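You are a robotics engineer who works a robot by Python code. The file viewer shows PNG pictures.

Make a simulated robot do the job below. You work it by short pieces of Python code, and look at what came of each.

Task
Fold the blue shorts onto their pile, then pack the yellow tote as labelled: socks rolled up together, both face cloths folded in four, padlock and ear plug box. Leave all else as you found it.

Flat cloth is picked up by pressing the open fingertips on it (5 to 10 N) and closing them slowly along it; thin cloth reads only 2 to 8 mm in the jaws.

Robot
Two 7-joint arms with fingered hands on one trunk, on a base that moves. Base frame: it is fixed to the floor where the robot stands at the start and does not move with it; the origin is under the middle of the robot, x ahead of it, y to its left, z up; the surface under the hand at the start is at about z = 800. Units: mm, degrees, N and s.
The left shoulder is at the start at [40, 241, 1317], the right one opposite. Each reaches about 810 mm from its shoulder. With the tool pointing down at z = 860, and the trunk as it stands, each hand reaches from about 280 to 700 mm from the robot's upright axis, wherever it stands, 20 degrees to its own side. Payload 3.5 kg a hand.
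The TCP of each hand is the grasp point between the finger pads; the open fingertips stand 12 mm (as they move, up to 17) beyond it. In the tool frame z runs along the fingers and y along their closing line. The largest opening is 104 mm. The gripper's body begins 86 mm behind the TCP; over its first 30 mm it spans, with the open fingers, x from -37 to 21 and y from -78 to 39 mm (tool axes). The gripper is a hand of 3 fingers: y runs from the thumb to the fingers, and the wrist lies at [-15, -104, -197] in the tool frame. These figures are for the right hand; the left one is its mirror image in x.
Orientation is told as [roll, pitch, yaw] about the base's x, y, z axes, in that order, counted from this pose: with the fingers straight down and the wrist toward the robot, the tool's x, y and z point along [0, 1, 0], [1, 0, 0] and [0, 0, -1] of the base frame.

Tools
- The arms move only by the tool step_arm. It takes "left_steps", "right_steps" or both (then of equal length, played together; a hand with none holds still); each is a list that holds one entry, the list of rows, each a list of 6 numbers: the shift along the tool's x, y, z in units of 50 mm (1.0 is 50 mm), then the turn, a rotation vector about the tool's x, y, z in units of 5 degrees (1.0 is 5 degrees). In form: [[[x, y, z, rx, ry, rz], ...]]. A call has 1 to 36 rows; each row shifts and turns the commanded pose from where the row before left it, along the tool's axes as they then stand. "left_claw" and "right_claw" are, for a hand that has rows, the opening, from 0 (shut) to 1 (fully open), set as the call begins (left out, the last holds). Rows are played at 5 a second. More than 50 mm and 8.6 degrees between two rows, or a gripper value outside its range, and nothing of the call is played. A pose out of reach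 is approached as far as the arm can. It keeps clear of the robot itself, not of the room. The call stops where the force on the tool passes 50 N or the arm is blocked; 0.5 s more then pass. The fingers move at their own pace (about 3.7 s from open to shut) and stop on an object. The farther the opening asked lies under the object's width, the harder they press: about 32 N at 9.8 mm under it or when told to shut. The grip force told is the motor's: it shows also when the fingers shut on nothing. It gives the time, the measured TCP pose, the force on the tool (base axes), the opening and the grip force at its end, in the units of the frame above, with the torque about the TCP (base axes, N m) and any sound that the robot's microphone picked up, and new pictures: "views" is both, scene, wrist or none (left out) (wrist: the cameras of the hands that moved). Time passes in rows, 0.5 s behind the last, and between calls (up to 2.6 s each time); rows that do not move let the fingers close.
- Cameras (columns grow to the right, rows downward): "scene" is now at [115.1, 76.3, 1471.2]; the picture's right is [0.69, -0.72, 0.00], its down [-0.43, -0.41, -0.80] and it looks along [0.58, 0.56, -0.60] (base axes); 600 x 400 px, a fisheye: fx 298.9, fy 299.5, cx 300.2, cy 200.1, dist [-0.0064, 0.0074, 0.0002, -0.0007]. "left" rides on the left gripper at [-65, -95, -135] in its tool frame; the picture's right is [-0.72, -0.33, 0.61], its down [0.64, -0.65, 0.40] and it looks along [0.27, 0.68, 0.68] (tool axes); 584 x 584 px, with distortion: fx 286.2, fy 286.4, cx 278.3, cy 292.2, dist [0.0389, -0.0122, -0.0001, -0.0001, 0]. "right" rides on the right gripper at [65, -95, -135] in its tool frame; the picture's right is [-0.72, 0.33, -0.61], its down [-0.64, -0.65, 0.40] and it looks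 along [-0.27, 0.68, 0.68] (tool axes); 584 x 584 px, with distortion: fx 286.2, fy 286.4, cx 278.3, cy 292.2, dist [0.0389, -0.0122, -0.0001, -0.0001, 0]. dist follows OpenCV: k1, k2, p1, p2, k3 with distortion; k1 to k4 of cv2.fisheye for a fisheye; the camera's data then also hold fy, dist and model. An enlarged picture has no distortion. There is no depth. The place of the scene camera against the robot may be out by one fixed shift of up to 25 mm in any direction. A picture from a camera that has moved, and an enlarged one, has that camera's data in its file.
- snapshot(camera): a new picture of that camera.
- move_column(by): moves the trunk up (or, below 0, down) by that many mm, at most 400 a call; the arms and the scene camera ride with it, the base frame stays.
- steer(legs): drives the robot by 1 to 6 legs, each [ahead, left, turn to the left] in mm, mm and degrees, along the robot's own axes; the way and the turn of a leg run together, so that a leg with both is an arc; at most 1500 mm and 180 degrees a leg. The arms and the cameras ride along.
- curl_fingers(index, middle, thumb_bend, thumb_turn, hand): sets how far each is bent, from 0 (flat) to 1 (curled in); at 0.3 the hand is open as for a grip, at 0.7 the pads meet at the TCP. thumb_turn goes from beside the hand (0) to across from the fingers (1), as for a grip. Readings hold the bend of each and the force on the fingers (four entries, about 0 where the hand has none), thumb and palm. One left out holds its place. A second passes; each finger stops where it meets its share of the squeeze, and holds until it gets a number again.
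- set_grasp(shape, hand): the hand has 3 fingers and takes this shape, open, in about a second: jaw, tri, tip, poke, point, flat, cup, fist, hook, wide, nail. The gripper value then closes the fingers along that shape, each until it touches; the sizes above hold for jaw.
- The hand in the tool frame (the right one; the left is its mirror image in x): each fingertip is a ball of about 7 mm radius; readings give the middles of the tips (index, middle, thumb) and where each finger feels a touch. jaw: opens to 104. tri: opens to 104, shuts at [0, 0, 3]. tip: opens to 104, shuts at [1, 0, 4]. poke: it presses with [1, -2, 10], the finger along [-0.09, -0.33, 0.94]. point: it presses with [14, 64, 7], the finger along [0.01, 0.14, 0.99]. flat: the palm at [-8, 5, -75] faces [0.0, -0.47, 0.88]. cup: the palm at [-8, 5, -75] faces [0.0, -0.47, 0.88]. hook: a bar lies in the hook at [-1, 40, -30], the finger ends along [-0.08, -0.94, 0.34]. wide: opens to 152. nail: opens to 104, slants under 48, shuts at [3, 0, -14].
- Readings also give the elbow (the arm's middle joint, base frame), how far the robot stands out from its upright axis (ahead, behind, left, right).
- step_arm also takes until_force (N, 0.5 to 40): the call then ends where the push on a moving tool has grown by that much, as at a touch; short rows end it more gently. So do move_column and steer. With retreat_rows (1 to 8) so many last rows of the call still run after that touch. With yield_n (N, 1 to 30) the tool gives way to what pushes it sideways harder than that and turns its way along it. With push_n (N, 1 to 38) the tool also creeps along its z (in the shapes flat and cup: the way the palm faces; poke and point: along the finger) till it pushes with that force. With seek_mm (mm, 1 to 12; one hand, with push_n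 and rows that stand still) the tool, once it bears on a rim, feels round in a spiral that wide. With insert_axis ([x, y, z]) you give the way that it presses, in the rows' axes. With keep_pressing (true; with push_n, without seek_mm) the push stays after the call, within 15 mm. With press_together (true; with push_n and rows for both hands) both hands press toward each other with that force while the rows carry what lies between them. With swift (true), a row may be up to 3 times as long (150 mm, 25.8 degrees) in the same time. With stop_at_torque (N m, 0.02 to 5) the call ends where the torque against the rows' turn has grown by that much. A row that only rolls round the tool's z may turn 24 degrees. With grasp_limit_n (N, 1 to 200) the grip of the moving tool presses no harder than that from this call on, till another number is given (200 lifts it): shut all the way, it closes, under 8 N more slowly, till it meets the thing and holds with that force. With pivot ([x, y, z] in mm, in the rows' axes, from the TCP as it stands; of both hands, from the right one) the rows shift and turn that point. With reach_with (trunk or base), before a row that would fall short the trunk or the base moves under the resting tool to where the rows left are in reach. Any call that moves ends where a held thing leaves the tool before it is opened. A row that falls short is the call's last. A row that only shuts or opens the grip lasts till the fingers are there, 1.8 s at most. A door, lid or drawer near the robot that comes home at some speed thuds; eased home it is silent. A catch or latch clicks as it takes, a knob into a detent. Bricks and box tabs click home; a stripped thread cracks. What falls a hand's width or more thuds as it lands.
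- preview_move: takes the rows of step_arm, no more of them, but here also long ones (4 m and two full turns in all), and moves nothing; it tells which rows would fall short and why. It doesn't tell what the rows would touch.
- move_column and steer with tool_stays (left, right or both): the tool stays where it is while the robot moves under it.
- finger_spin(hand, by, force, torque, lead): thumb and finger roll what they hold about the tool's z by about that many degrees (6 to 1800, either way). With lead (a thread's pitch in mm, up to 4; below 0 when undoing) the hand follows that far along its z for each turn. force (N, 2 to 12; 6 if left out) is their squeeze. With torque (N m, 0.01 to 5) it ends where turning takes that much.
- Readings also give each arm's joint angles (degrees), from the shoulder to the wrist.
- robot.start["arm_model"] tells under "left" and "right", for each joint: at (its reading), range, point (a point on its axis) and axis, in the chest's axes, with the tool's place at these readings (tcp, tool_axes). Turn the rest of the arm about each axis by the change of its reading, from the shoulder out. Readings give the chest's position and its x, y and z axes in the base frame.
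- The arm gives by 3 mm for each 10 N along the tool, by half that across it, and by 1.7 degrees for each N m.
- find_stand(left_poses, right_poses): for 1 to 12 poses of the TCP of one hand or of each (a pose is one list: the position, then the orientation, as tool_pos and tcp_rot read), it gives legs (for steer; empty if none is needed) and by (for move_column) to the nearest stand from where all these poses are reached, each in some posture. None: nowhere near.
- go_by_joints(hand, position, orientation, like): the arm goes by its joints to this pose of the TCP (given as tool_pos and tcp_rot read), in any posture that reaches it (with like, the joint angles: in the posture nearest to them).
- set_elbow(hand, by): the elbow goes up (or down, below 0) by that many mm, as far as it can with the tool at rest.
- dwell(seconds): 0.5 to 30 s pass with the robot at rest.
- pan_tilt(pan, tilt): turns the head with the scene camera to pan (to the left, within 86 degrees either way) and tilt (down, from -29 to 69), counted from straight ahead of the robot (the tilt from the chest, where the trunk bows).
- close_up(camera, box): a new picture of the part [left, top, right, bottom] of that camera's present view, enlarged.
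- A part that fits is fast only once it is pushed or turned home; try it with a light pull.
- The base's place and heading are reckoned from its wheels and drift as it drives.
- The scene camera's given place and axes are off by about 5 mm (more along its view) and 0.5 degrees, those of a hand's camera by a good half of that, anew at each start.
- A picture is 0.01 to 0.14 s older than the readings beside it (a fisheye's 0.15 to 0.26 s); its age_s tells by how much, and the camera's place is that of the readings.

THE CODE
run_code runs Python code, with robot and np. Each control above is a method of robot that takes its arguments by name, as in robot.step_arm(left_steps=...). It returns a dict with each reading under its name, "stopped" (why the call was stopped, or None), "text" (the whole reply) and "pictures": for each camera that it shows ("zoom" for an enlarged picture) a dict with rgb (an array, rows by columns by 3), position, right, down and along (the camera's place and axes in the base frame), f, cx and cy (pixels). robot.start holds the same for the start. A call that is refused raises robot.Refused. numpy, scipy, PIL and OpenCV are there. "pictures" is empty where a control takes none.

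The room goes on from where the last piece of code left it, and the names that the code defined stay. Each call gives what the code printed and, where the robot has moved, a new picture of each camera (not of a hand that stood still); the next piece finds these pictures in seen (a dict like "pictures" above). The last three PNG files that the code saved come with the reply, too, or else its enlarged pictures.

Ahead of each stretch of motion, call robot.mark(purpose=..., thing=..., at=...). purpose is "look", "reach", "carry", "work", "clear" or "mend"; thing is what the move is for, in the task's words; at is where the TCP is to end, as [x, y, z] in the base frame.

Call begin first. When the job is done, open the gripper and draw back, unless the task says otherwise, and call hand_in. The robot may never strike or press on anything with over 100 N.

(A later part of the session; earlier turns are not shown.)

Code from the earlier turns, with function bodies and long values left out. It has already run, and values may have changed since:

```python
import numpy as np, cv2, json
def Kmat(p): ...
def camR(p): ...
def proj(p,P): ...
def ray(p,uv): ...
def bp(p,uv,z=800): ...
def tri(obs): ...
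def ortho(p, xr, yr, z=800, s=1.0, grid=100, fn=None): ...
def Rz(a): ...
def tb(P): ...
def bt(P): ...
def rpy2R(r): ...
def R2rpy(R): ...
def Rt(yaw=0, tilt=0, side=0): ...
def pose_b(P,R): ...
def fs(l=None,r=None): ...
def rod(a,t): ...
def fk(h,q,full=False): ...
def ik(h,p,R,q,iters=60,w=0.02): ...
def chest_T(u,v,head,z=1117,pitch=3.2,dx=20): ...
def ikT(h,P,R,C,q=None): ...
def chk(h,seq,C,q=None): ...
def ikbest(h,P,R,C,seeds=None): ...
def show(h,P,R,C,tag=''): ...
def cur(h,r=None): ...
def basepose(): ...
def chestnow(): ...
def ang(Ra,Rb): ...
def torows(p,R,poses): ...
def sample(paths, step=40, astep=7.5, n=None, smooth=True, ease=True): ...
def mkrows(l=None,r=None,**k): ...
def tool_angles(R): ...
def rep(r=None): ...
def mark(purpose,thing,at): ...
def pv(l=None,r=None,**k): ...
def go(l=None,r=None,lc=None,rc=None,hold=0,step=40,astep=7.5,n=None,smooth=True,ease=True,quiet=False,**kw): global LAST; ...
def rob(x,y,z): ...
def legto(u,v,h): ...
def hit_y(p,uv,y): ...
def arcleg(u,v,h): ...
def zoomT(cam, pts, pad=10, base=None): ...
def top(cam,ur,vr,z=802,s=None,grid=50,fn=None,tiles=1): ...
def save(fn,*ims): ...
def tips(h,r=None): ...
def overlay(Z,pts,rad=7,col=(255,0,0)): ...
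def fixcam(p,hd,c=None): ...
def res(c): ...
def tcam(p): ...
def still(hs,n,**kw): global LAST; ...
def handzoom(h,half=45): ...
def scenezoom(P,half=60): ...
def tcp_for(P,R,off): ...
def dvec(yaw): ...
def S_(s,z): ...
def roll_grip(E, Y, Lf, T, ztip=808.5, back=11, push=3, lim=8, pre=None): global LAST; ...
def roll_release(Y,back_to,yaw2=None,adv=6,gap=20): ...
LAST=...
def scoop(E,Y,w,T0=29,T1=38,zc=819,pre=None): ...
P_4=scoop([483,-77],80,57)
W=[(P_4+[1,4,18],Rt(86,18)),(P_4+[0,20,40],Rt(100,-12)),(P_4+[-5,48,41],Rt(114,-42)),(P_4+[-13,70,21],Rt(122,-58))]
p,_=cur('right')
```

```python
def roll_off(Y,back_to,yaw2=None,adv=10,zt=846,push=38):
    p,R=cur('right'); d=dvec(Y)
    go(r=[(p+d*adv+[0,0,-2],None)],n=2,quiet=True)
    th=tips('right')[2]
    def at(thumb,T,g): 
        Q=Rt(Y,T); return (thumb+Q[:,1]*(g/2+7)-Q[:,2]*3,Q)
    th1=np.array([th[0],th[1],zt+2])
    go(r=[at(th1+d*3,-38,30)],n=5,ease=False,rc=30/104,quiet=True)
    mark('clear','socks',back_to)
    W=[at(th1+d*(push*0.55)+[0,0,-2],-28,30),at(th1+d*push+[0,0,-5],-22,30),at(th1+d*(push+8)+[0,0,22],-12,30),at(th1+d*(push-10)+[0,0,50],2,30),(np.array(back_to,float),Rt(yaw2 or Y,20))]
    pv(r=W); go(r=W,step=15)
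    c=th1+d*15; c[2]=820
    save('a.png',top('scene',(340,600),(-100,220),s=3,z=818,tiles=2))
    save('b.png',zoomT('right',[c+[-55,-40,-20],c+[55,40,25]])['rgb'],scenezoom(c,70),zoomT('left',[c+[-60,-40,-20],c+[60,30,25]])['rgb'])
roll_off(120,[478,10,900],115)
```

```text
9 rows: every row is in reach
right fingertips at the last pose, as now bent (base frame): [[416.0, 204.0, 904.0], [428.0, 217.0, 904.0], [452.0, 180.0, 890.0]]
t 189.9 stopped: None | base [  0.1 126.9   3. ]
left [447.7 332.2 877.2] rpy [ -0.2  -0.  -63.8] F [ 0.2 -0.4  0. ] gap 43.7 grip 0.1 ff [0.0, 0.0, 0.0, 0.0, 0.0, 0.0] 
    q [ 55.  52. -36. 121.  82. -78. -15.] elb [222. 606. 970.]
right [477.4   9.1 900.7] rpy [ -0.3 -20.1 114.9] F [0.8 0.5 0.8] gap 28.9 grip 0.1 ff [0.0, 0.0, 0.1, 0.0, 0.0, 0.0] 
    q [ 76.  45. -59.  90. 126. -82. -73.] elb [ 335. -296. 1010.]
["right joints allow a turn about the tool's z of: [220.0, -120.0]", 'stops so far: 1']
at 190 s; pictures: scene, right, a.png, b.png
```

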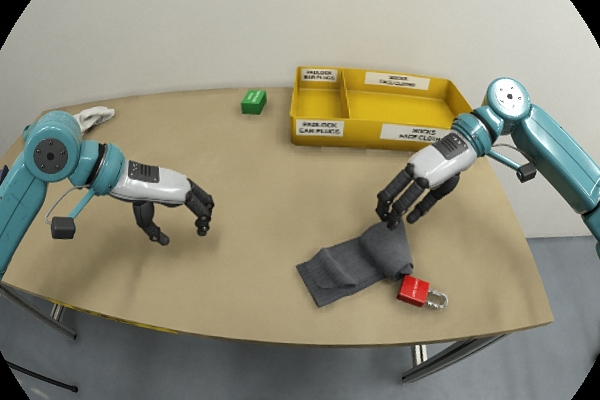

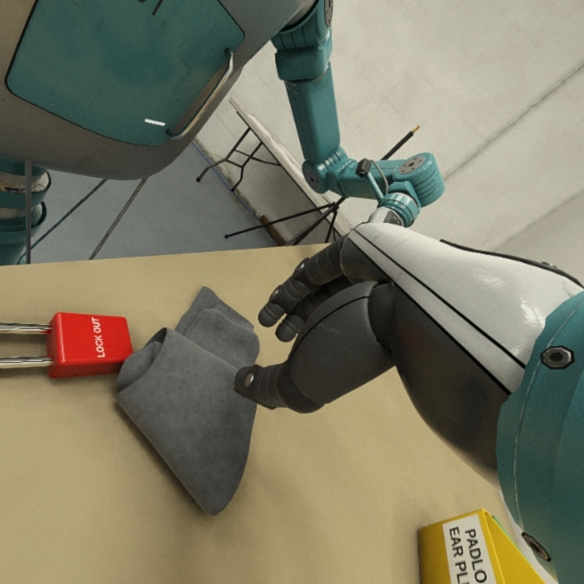

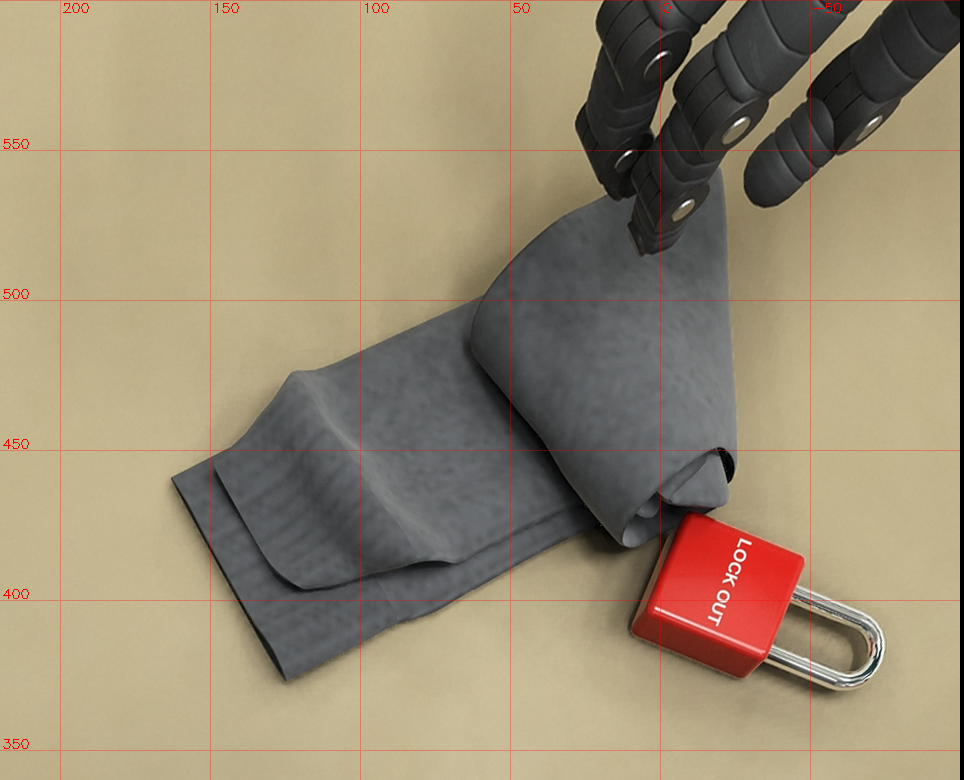

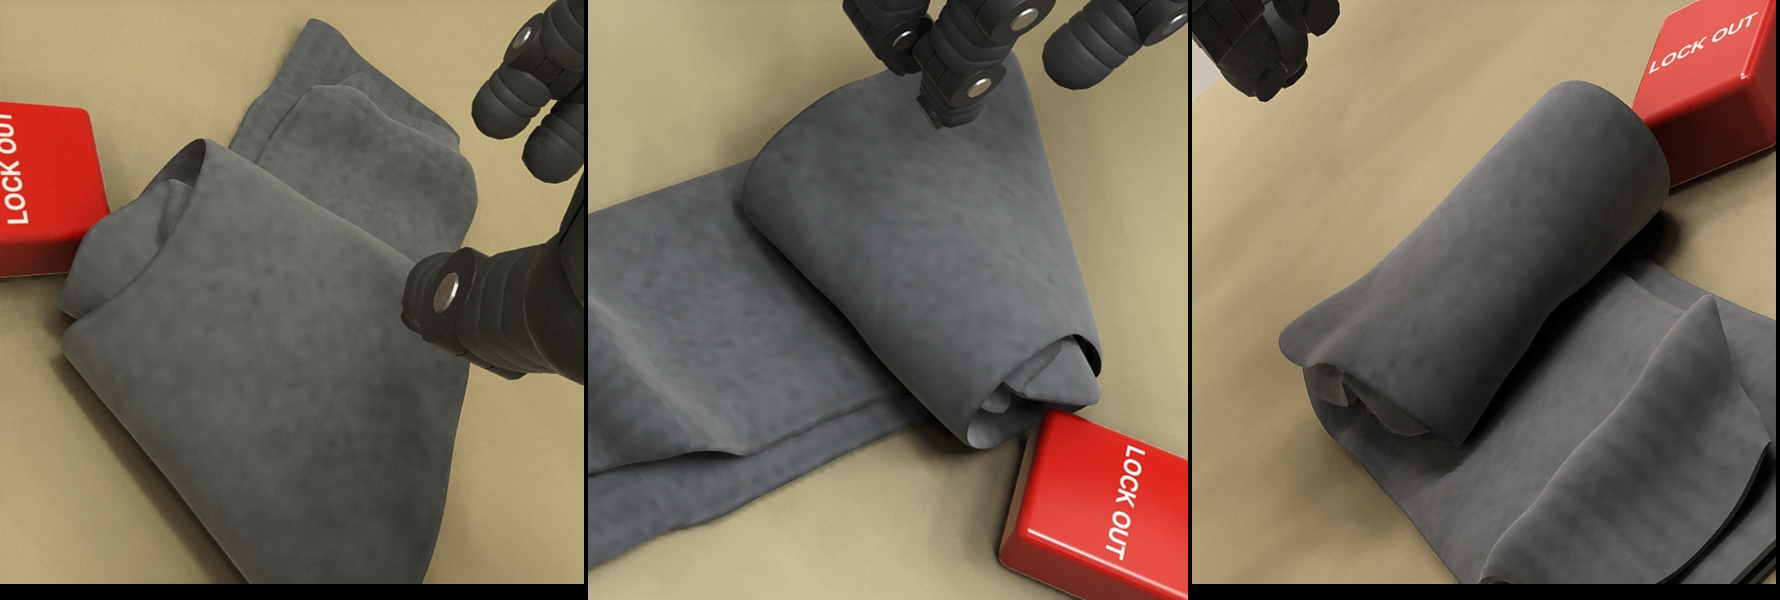

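```python
def scoop(E,Y,w,cpos,T0=27,T1=38,zc=822,lf=0.75):
    d=dvec(Y); R=Rt(Y,T0); L=(lf*w+12)/np.cos(np.radians(T0)); gap=L-14
    G=np.array([E[0],E[1],810.5])-d*12+R[:,1]*L/2-R[:,2]*3
    C=np.array([E[0],E[1],zc])+d*cpos
    W=[(G+[0,0,30]-d*6,R),(G,R)]
    o=pv(r=W+[(C,Rt(Y,T1))])
    if 'short' in o['text']: return None
    mark('reach','socks',G)
    go(r=W,rc=gap/104,step=14,quiet=True)
    mark('work','socks',C)
    a=handzoom('right',70)
    go(r=[(C,Rt(Y,T1))],rc=0,n=int(np.ceil((gap-10)/5.6)),ease=False,hold=2,grasp_limit_n=8)
    p,_=cur('right')
    save('a.png',a,handzoom('right',70),scenezoom(p,70))
    return p
Y=114; d=dvec(Y)
P_5=scoop([489,-22],Y,74,42,T0=26)
if P_5 is not None:
    W=[(P_5+d*4+[0,0,18],Rt(Y,18)),(P_5+d*20+[0,0,42],Rt(Y,-12)),(P_5+d*48+[0,0,43],Rt(Y+1,-42)),(P_5+d*70+[0,0,22],Rt(Y+2,-58))]
    o=pv(r=W)
```

```text
5 rows: every row is in reach
right fingertips at the last pose, as now bent (base frame): [[410.0, 207.0, 832.0], [422.0, 220.0, 832.0], [441.0, 187.0, 805.0]]
t 194.2 stopped: None | base [  0.1 126.9   3. ]
left [447.5 332.1 877.2] rpy [ -0.2  -0.  -63.8] F [ 0.1 -0.7  0.3] gap 43.7 grip 0.1 ff [0.1, 0.0, 0.0, 0.0, 0.0, 0.0] 
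    q [ 55.  52. -36. 121.  82. -78. -15.] elb [222. 606. 971.]
right [472.1  15.9 823.5] rpy [  0.  -37.9 114.2] F [ 3.1 -1.7  7. ] gap 11.8 grip 7.4 ff [0.0, 0.1, 0.0, 0.0, 0.8, 0.1] 
    q [ 62.  40. -57.  74. 135. -84. -93.] elb [ 316. -277.  952.]
['left_mean force: [0.15, -0.64, 0.2]', 'right_mean force: [3.56, -0.56, 7.53]', 'right_touch: [-, -, [2.7, -21.3, 11.6]]', "right joints allow a turn about the tool's z of: [70.0, -100.0]", 'stops so far: 1']
15 rows: every row is in reach
right fingertips at the last pose, as now bent (base frame): [[373.0, 243.0, 832.0], [384.0, 256.0, 831.0], [387.0, 238.0, 857.0]]
at 195 s; pictures: scene, right, a.png
```

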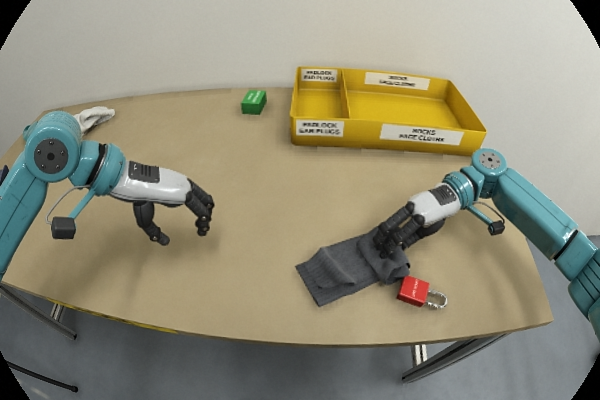

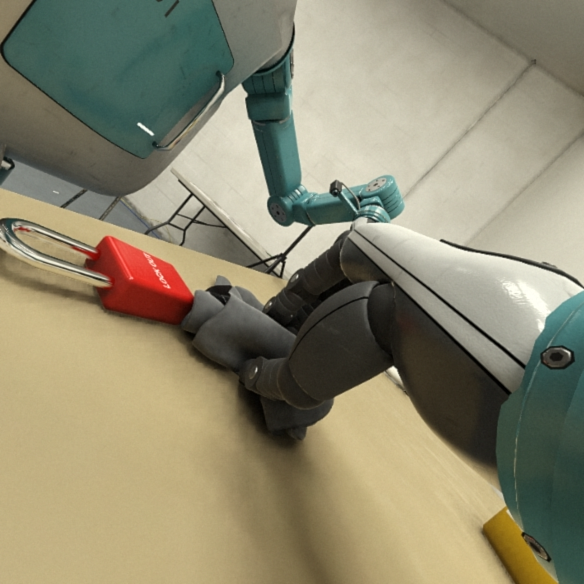

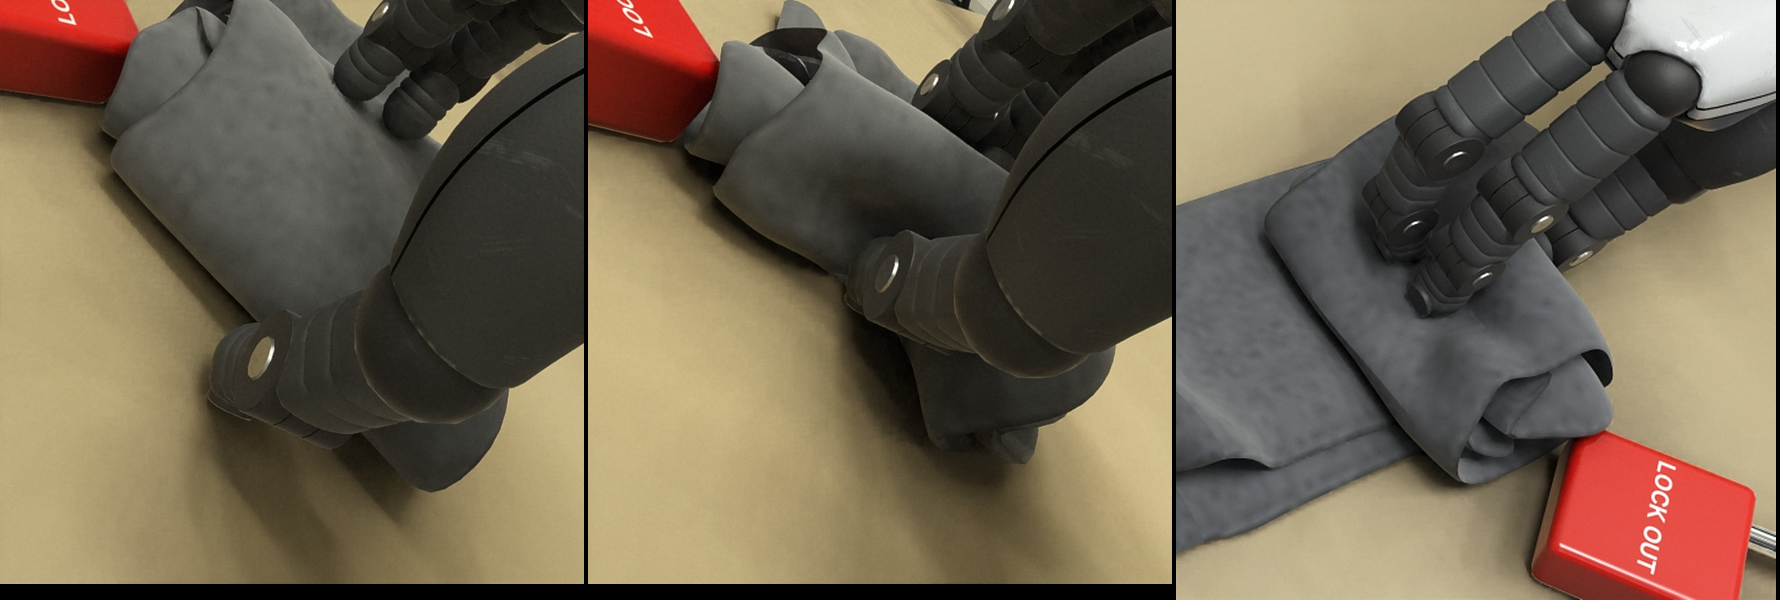

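```python
mark('work','socks',W[-1][0])
go(r=W,step=10,astep=5.5)
p,_=cur('right')
save('c.png',handzoom('right',90),scenezoom(p,80),zoomT('left',[p+[-60,-40,-30],p+[60,30,30]])['rgb'])
if not LAST['stopped']:
    roll_off(115,[455,65,905],115,adv=8,zt=849)
```

```text
t 199.5 stopped: None | base [  0.1 126.9   3. ]
left [447.8 332.  877.3] rpy [ -0.2  -0.  -63.8] F [ 0.1 -0.2 -0.1] gap 43.7 grip 0.1 ff [0.0, 0.0, 0.1, 0.0, 0.1, 0.1] 
    q [ 55.  52. -36. 121.  82. -78. -15.] elb [222. 606. 971.]
right [443.6  80.8 844.3] rpy [  0.   58.  115.7] F [-2.7  2.2  0.7] gap 7.0 grip 8.6 ff [0.0, 0.0, 0.0, 0.1, 0.1, 0.1] 
    q [  98.    4.  -97.   97.   77. -103.  -19.] elb [ 412.  -90. 1072.]
["right joints allow a turn about the tool's z of: [110.0, -60.0]", 'stops so far: 1']
9 rows: every row is in reach
right fingertips at the last pose, as now bent (base frame): [[374.0, 247.0, 909.0], [385.0, 259.0, 909.0], [410.0, 223.0, 894.0]]
t 205.6 stopped: None | base [  0.1 126.9   3. ]
left [447.6 332.3 877.3] rpy [ -0.2  -0.  -63.8] F [-0.2 -0.6  0.6] gap 43.7 grip 0.0 ff [0.0, 0.0, 0.0, 0.1, 0.0, 0.0] 
    q [ 55.  52. -36. 121.  82. -78. -15.] elb [222. 606. 970.]
right [454.8  64.8 905.6] rpy [  0.1 -20.  114.8] F [1.7 0.7 0.3] gap 29.8 grip 0.0 ff [0.0, 0.0, 0.1, 0.0, 0.0, 0.0] 
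    q [ 73.  39. -56.  96. 119. -78. -63.] elb [ 345. -271.  992.]
["right joints allow a turn about the tool's z of: [250.0, -130.0]", 'stops so far: 1']
at 206 s; pictures: scene, right, c.png, a.png, b.png
```

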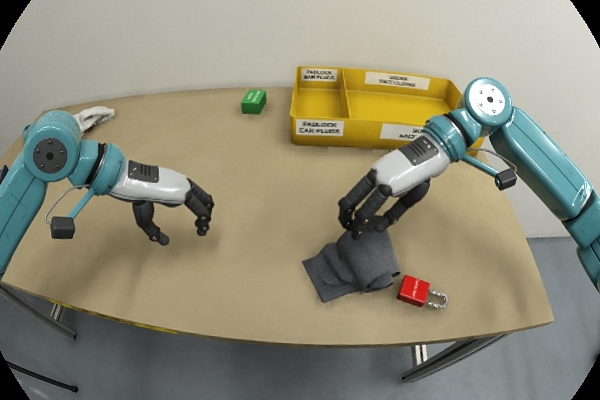

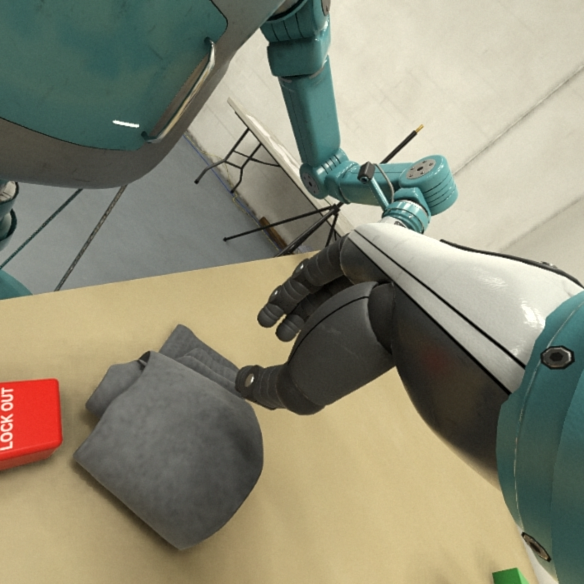

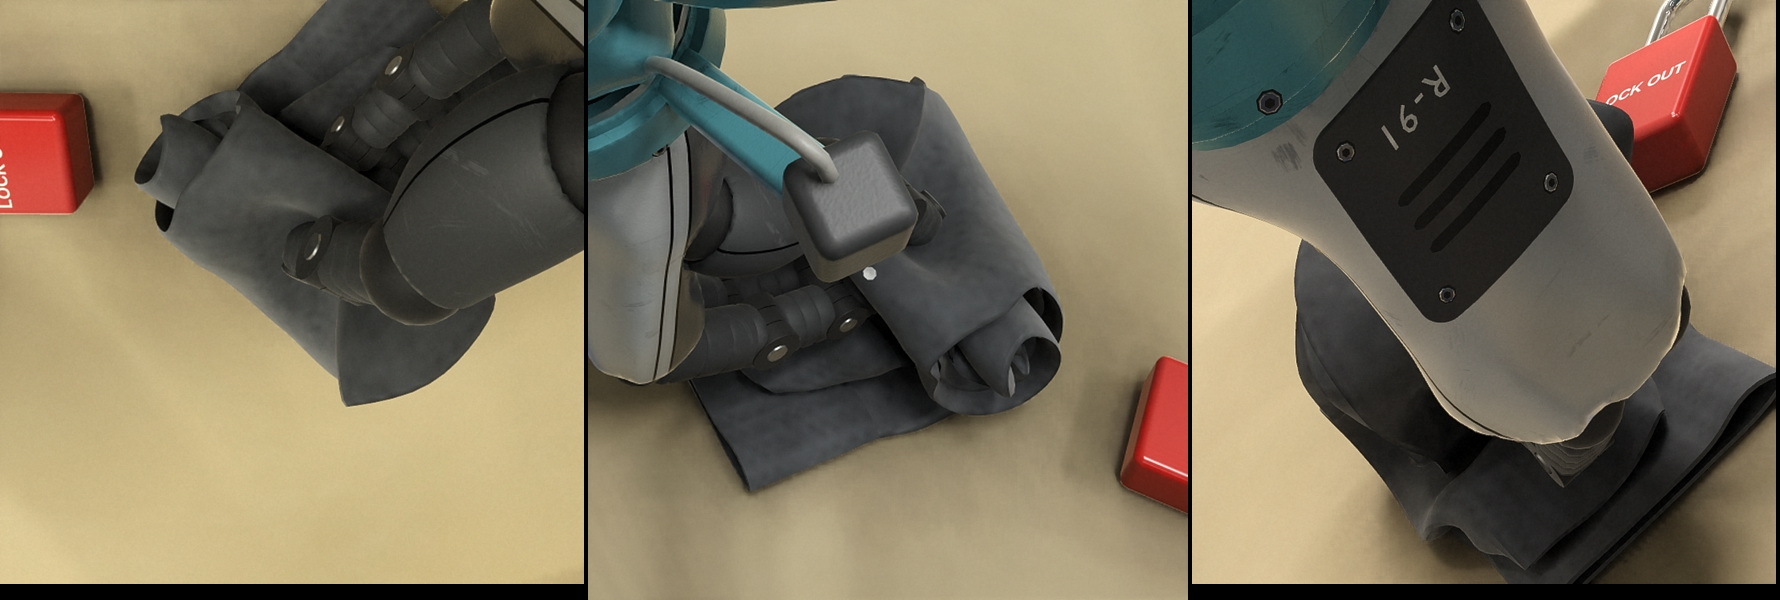

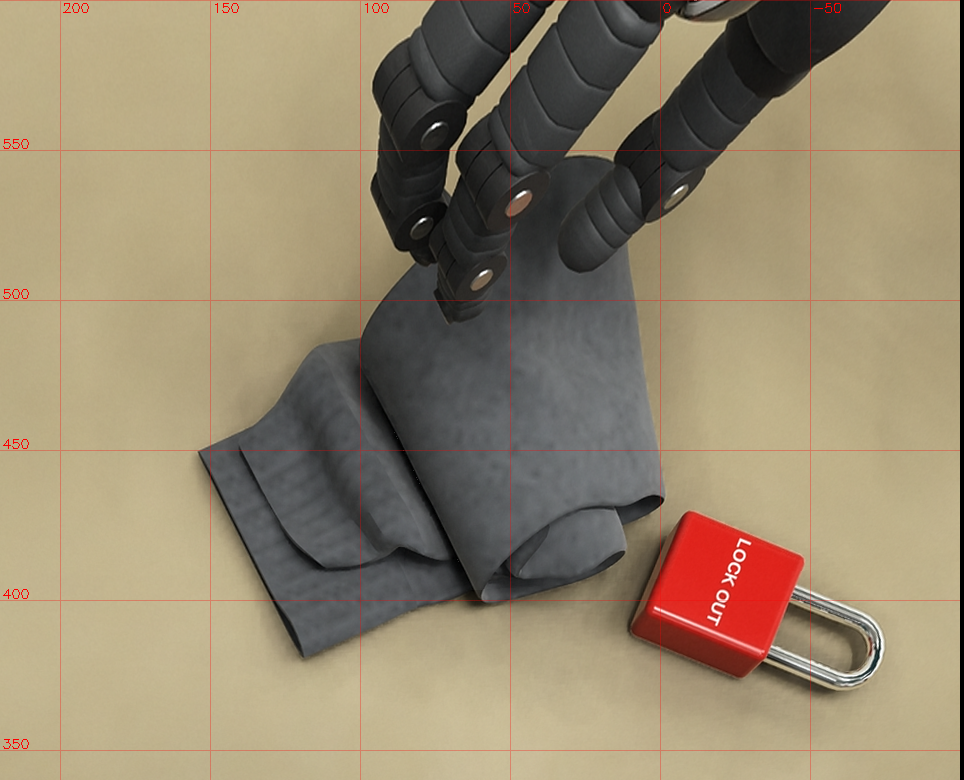

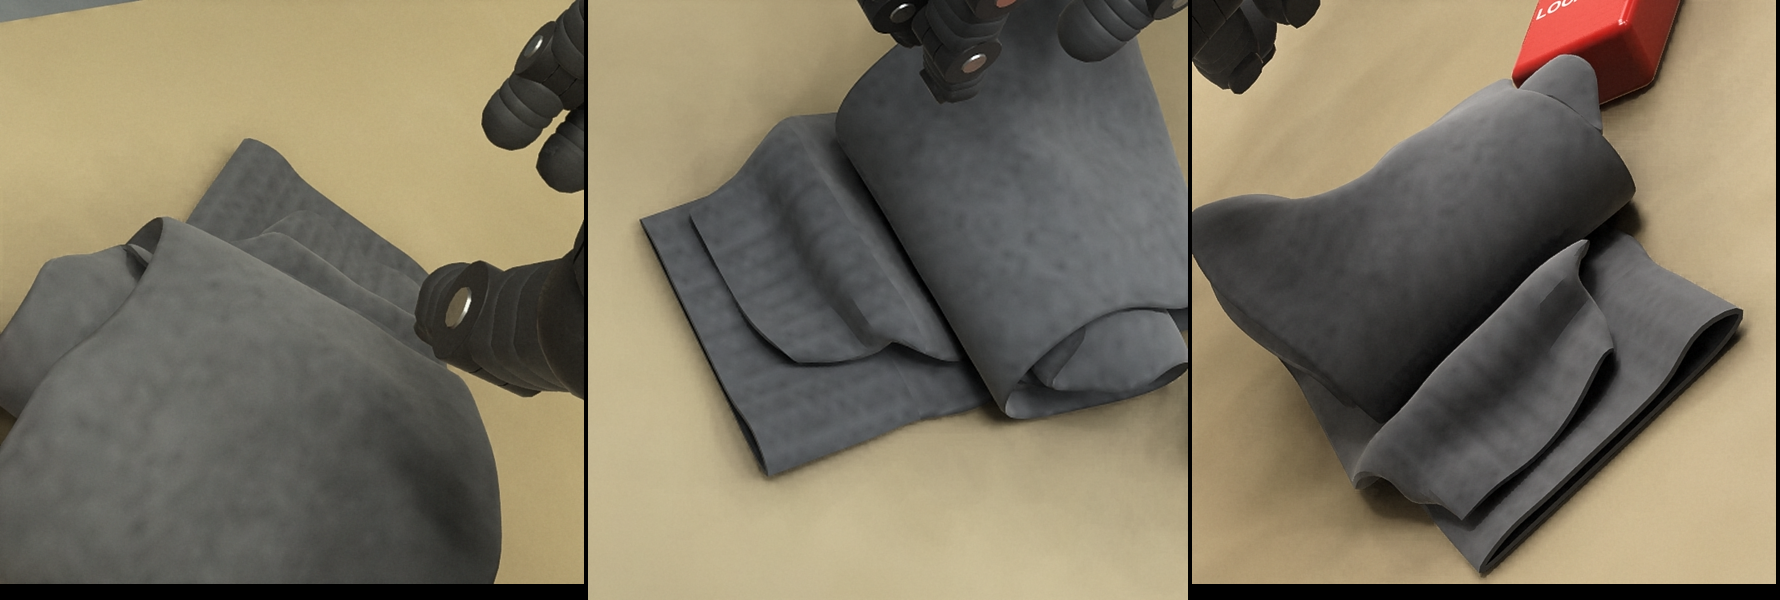

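```python
Y=112; d=dvec(Y)
P_6=scoop([487,5],Y,86,52,T0=24,zc=824,lf=0.74)
if P_6 is not None:
    W=[(P_6+d*4+[0,0,18],Rt(Y,18)),(P_6+d*20+[0,0,42],Rt(Y,-12)),(P_6+d*50+[0,0,45],Rt(Y+1,-44)),(P_6+d*76+[0,0,22],Rt(Y+2,-64))]
    o=pv(r=W)
```

```text
5 rows: every row is in reach
right fingertips at the last pose, as now bent (base frame): [[392.0, 240.0, 834.0], [404.0, 252.0, 834.0], [422.0, 219.0, 807.0]]
t 211.0 stopped: None | base [  0.1 126.9   3. ]
left [447.6 332.1 877.2] rpy [ -0.2  -0.  -63.8] F [ 0.4 -0.3  0.4] gap 43.7 grip 0.1 ff [0.0, 0.0, 0.0, 0.0, 0.0, 0.1] 
    q [ 55.  52. -36. 121.  82. -78. -15.] elb [222. 606. 970.]
right [467.2  52.7 824.9] rpy [ -0.3 -37.8 112.3] F [2.3 0.1 5.2] gap 6.1 grip 8.4 ff [0.0, 0.1, 0.0, 0.1, 0.0, 0.0] 
    q [ 58.  37. -51.  80. 129. -79. -87.] elb [ 312. -264.  932.]
['left_mean force: [0.32, -0.3, 0.36]', 'right_mean force: [2.11, 0.96, 5.7]', "right joints allow a turn about the tool's z of: [60.0, -100.0]", 'stops so far: 1']
16 rows: every row is in reach
right fingertips at the last pose, as now bent (base frame): [[353.0, 278.0, 837.0], [365.0, 291.0, 837.0], [365.0, 276.0, 861.0]]
at 212 s; pictures: scene, right, a.png
```

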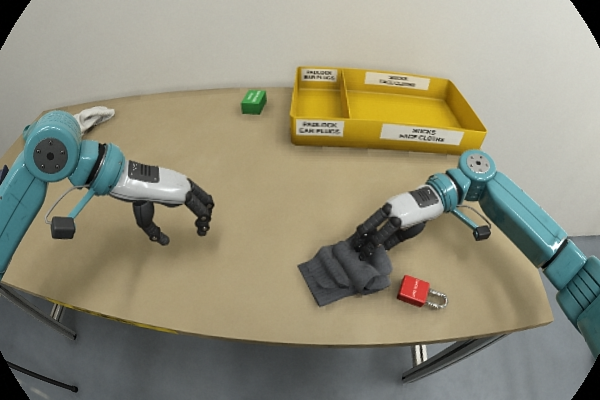

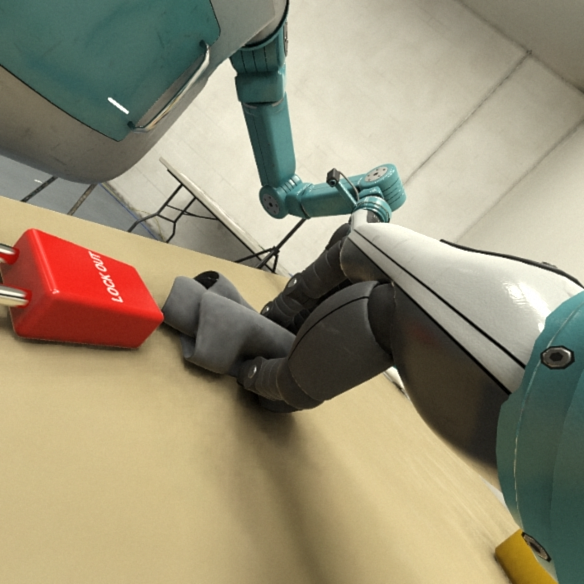

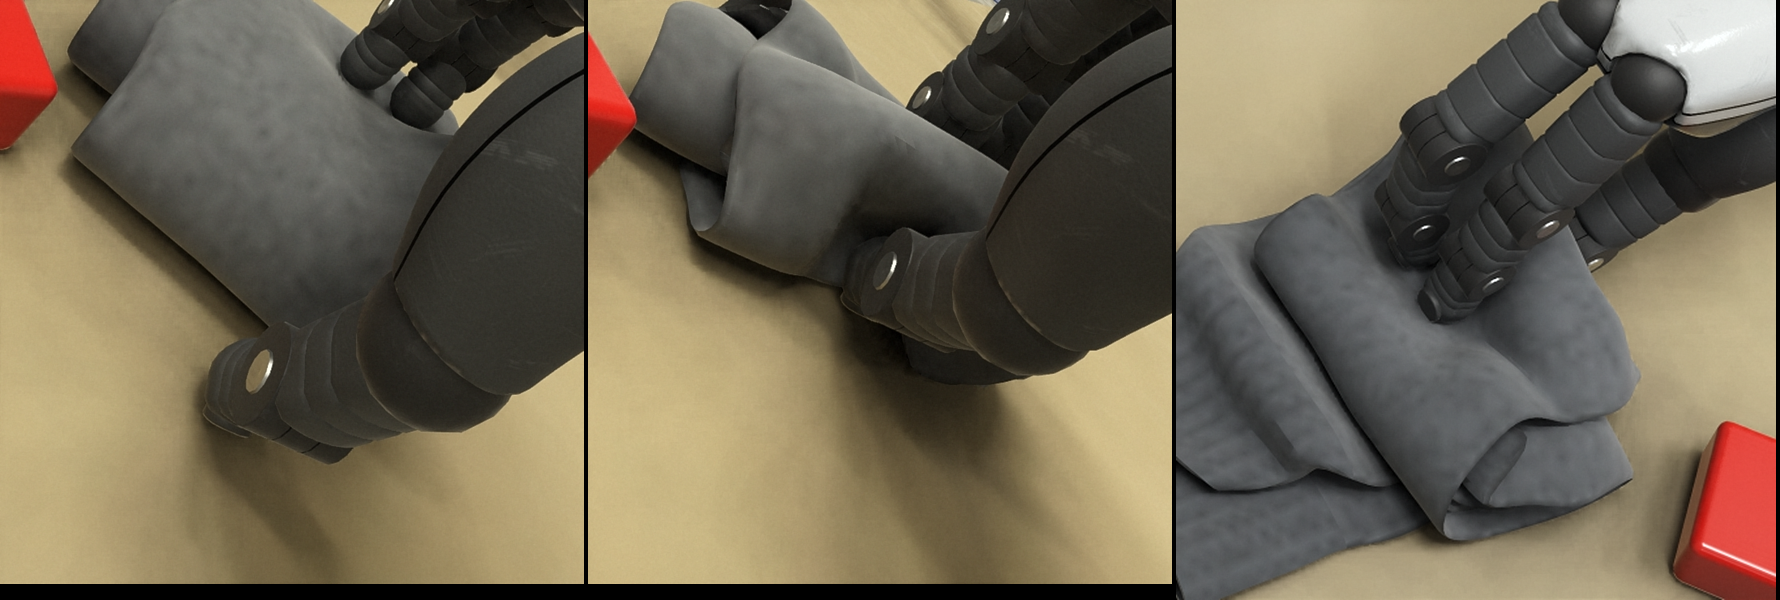

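```python
W[-1]=(P_6+d*84+[0,0,22],Rt(Y+2,-64))
o=pv(r=W)
if 'short' not in o['text']:
    mark('work','socks',W[-1][0])
    go(r=W,step=10,astep=5.5)
    p,_=cur('right')
    save('c.png',handzoom('right',90),scenezoom(p,80),zoomT('left',[p+[-60,-40,-30],p+[60,30,30]])['rgb'])
```

```text
16 rows: every row is in reach
right fingertips at the last pose, as now bent (base frame): [[347.0, 283.0, 837.0], [360.0, 296.0, 837.0], [359.0, 282.0, 861.0]]
t 216.6 stopped: None | base [  0.1 126.9   3. ]
left [447.8 331.9 877.4] rpy [ -0.1   0.  -63.9] F [-0.3 -0.8  0.5] gap 43.7 grip 0.0 ff [0.1, 0.1, 0.0, 0.0, 0.0, 0.1] 
    q [ 55.  52. -36. 121.  82. -78. -15.] elb [222. 606. 970.]
right [436.  130.2 845.6] rpy [  0.1  63.8 114. ] F [-2.7  2.2  0.6] gap 1.9 grip 8.1 ff [0.0, 0.0, 0.0, 0.0, 0.0, 0.0] 
    q [  98.   -9.  -99.   84.   78. -106.  -18.] elb [ 399.  -20. 1072.]
["right joints allow a turn about the tool's z of: [90.0, -20.0]", 'stops so far: 1']
at 217 s; pictures: scene, right, c.png
```

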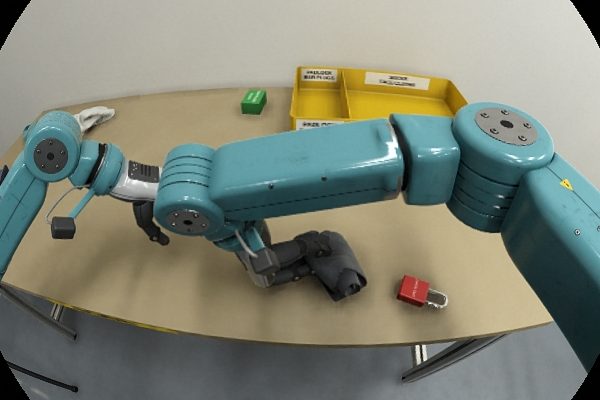

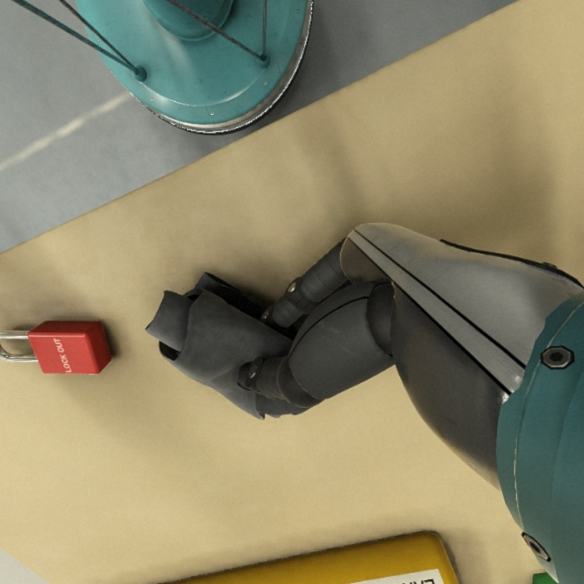

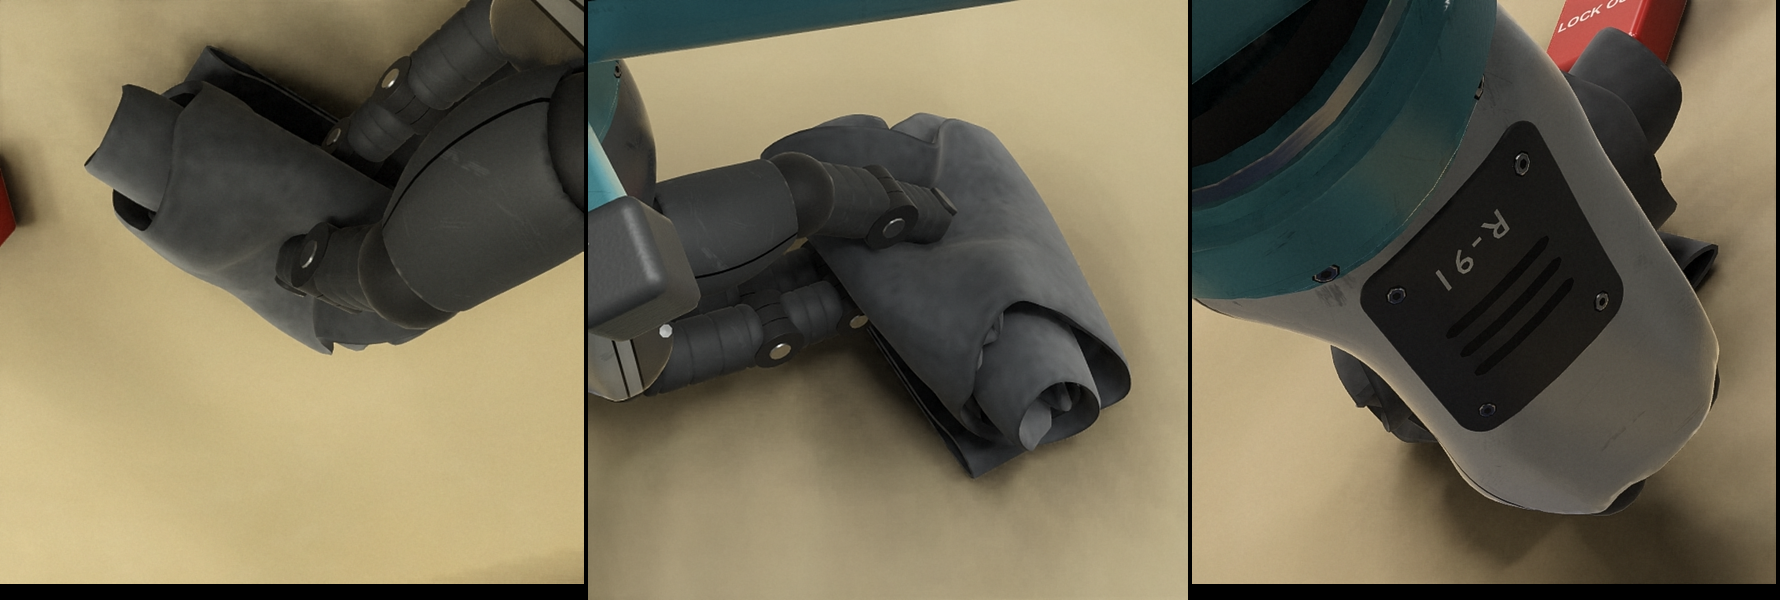

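```python
roll_off(114,[440,110,915],110,adv=6,zt=851,push=40)
```

```text
9 rows: every row is in reach
right fingertips at the last pose, as now bent (base frame): [[345.0, 282.0, 919.0], [357.0, 294.0, 919.0], [371.0, 261.0, 908.0]]
t 223.7 stopped: None | base [  0.1 126.9   3. ]
left [447.8 332.3 877.1] rpy [ -0.2  -0.  -63.8] F [ 0.4 -0.5  0.3] gap 43.7 grip 0.1 ff [0.0, 0.0, 0.0, 0.1, 0.1, 0.0] 
    q [ 55.  52. -36. 121.  82. -78. -15.] elb [222. 606. 970.]
right [439.3 110.3 914.8] rpy [ -0.2 -20.  109.7] F [1.7 0.7 1. ] gap 28.7 grip 0.1 ff [0.0, 0.0, 0.1, 0.0, 0.0, 0.0] 
    q [ 72.  36. -55. 104. 111. -71. -50.] elb [ 350. -256.  982.]
["right joints allow a turn about the tool's z of: [190.0, -140.0]", 'stops so far: 1']
at 224 s; pictures: scene, right, a.png, b.png
```

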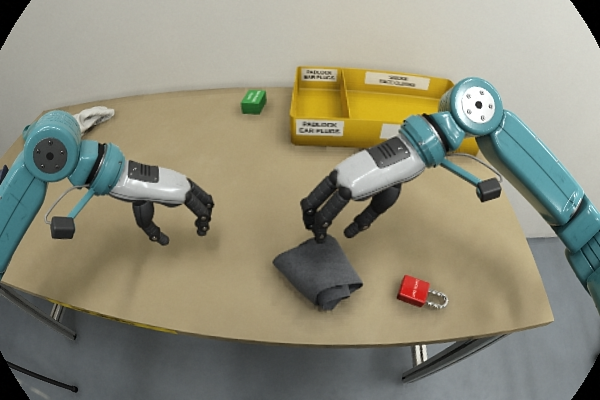

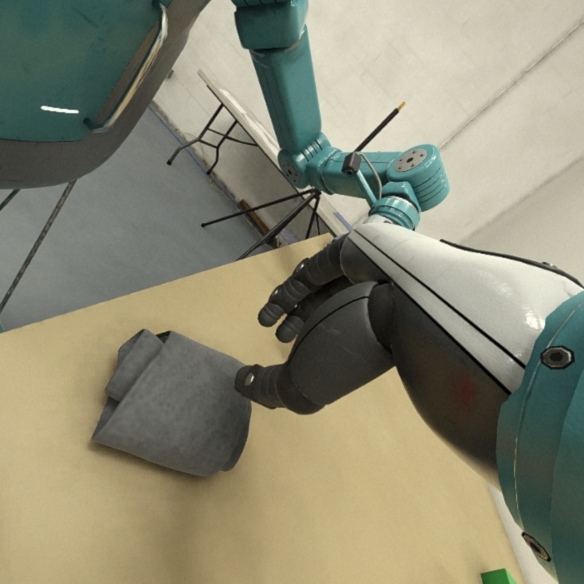

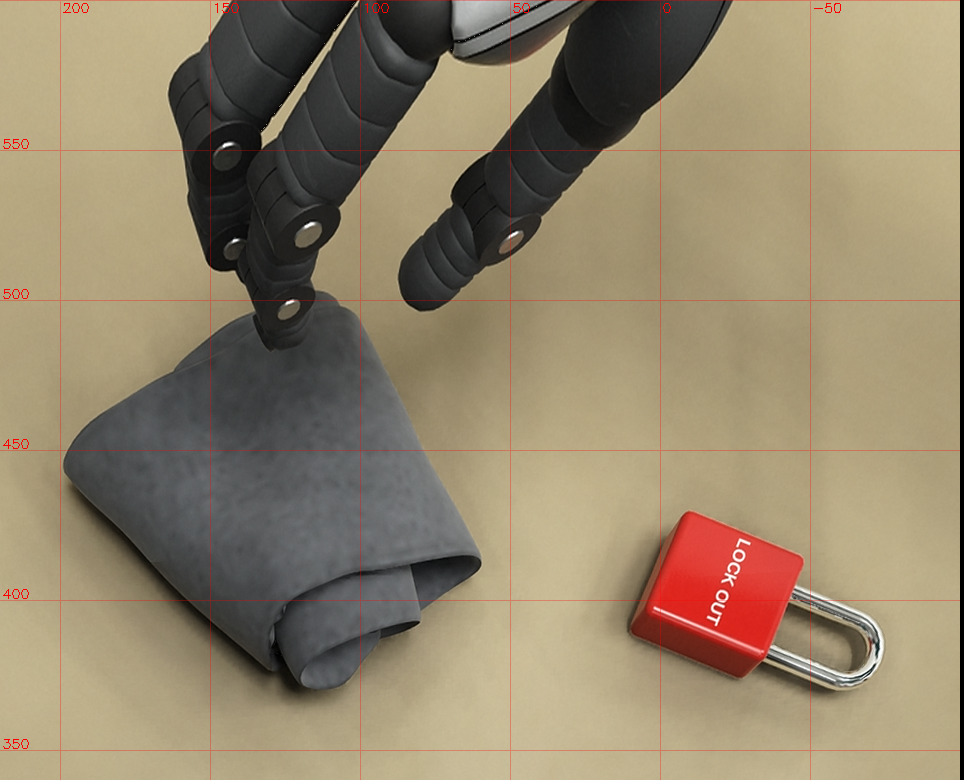

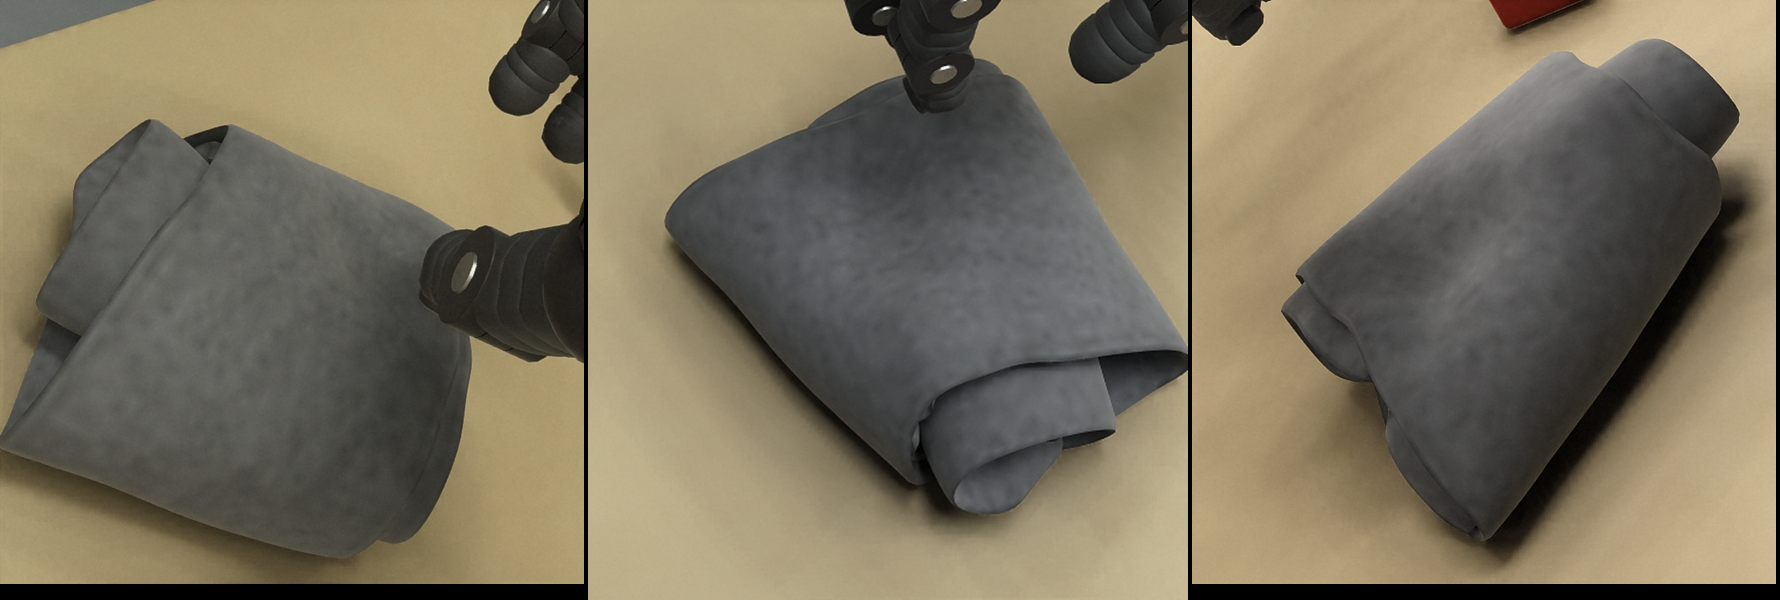

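```python
Y=118; d=dvec(Y); R=Rt(Y)
G=np.array([430,125,815.])
W=[(G+[2,-3,62],Rt(Y,4)),(G+[0,0,30],R),(G,R)]
o=pv(r=W+[(G+[0,0,110],R)])
if 'short' not in o['text']:
    mark('reach','socks',G)
    go(r=W[:1],rc=1.0,n=12,quiet=True)
    go(r=W[1:],step=14)
    a=handzoom('right',80)
    mark('work','socks',G)
    still(['right'],14,right_claw=0.2,grasp_limit_n=6); rep()
    b=handzoom('right',80)
    mark('carry','socks',[822,-190,830])
    go(r=[(G+[10,-5,70],R)],step=16)
    p,_=cur('right')
    save('a.png',a,b,handzoom('right',80))
    save('b.png',scenezoom(p,80),zoomT('left',[p+[-60,-40,-60],p+[60,30,30]])['rgb'])
```

```text
9 rows: every row is in reach
right fingertips at the last pose, as now bent (base frame): [[327.0, 291.0, 921.0], [338.0, 304.0, 921.0], [366.0, 267.0, 922.0]]
t 228.0 stopped: None | base [  0.1 126.9   3. ]
left [447.7 332.2 877.3] rpy [ -0.2  -0.  -63.8] F [ 0.2 -0.7  0.4] gap 43.7 grip 0.1 ff [0.0, 0.1, 0.0, 0.0, 0.0, 0.0] 
    q [ 55.  52. -36. 121.  82. -78. -15.] elb [222. 606. 970.]
right [429.6 125.2 814.8] rpy [ -0.1  -0.1 118.1] F [-0.2  0.6  0.6] gap 96.7 grip 0.0 ff [0.1, 0.0, 0.0, 0.1, 0.0, 0.0] 
    q [ 74.  27. -69. 100.  93. -76. -50.] elb [ 369. -208.  973.]
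["right joints allow a turn about the tool's z of: [120.0, -140.0]", 'stops so far: 1']
t 232.5 stopped: None | base [  0.1 126.9   3. ]
left [447.7 332.2 877.3] rpy [ -0.2  -0.  -63.8] F [-0.  -0.5  0.2] gap 43.7 grip 0.1 ff [0.1, 0.0, 0.1, 0.1, 0.0, 0.0] 
    q [ 55.  52. -36. 121.  82. -78. -15.] elb [222. 606. 970.]
right [429.6 125.2 815.3] rpy [ -0.2  -0.1 118.1] F [-0.5  0.6  1.4] gap 18.4 grip 0.7 ff [0.0, 0.0, 0.0, 0.0, 0.1, 0.1] 
    q [ 74.  27. -69. 100.  93. -76. -50.] elb [ 369. -208.  973.]
['left_mean force: [0.44, -0.56, 0.18]', 'right_mean force: [-0.48, 0.43, 1.18]', "right joints allow a turn about the tool's z of: [120.0, -140.0]", 'stops so far: 1']
t 234.1 stopped: None | base [  0.1 126.9   3. ]
left [447.7 332.1 877.3] rpy [ -0.2  -0.  -63.8] F [ 0.2 -0.7  0.4] gap 43.7 grip 0.0 ff [0.1, 0.0, 0.1, 0.0, 0.1, 0.0] 
    q [ 55.  52. -36. 121.  82. -78. -15.] elb [222. 606. 970.]
right [440.  119.8 885.4] rpy [  0.5   0.1 118.1] F [ 0.5  0.3 -1.1] gap 18.2 grip 0.8 ff [0.1, 0.1, 0.1, 0.1, 0.0, 0.0] 
    q [ 82.  26. -66. 100. 100. -82. -46.] elb [ 385. -207. 1010.]
["right joints allow a turn about the tool's z of: [190.0, -140.0]", 'stops so far: 1']
at 234 s; pictures: scene, right, a.png, b.png
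```

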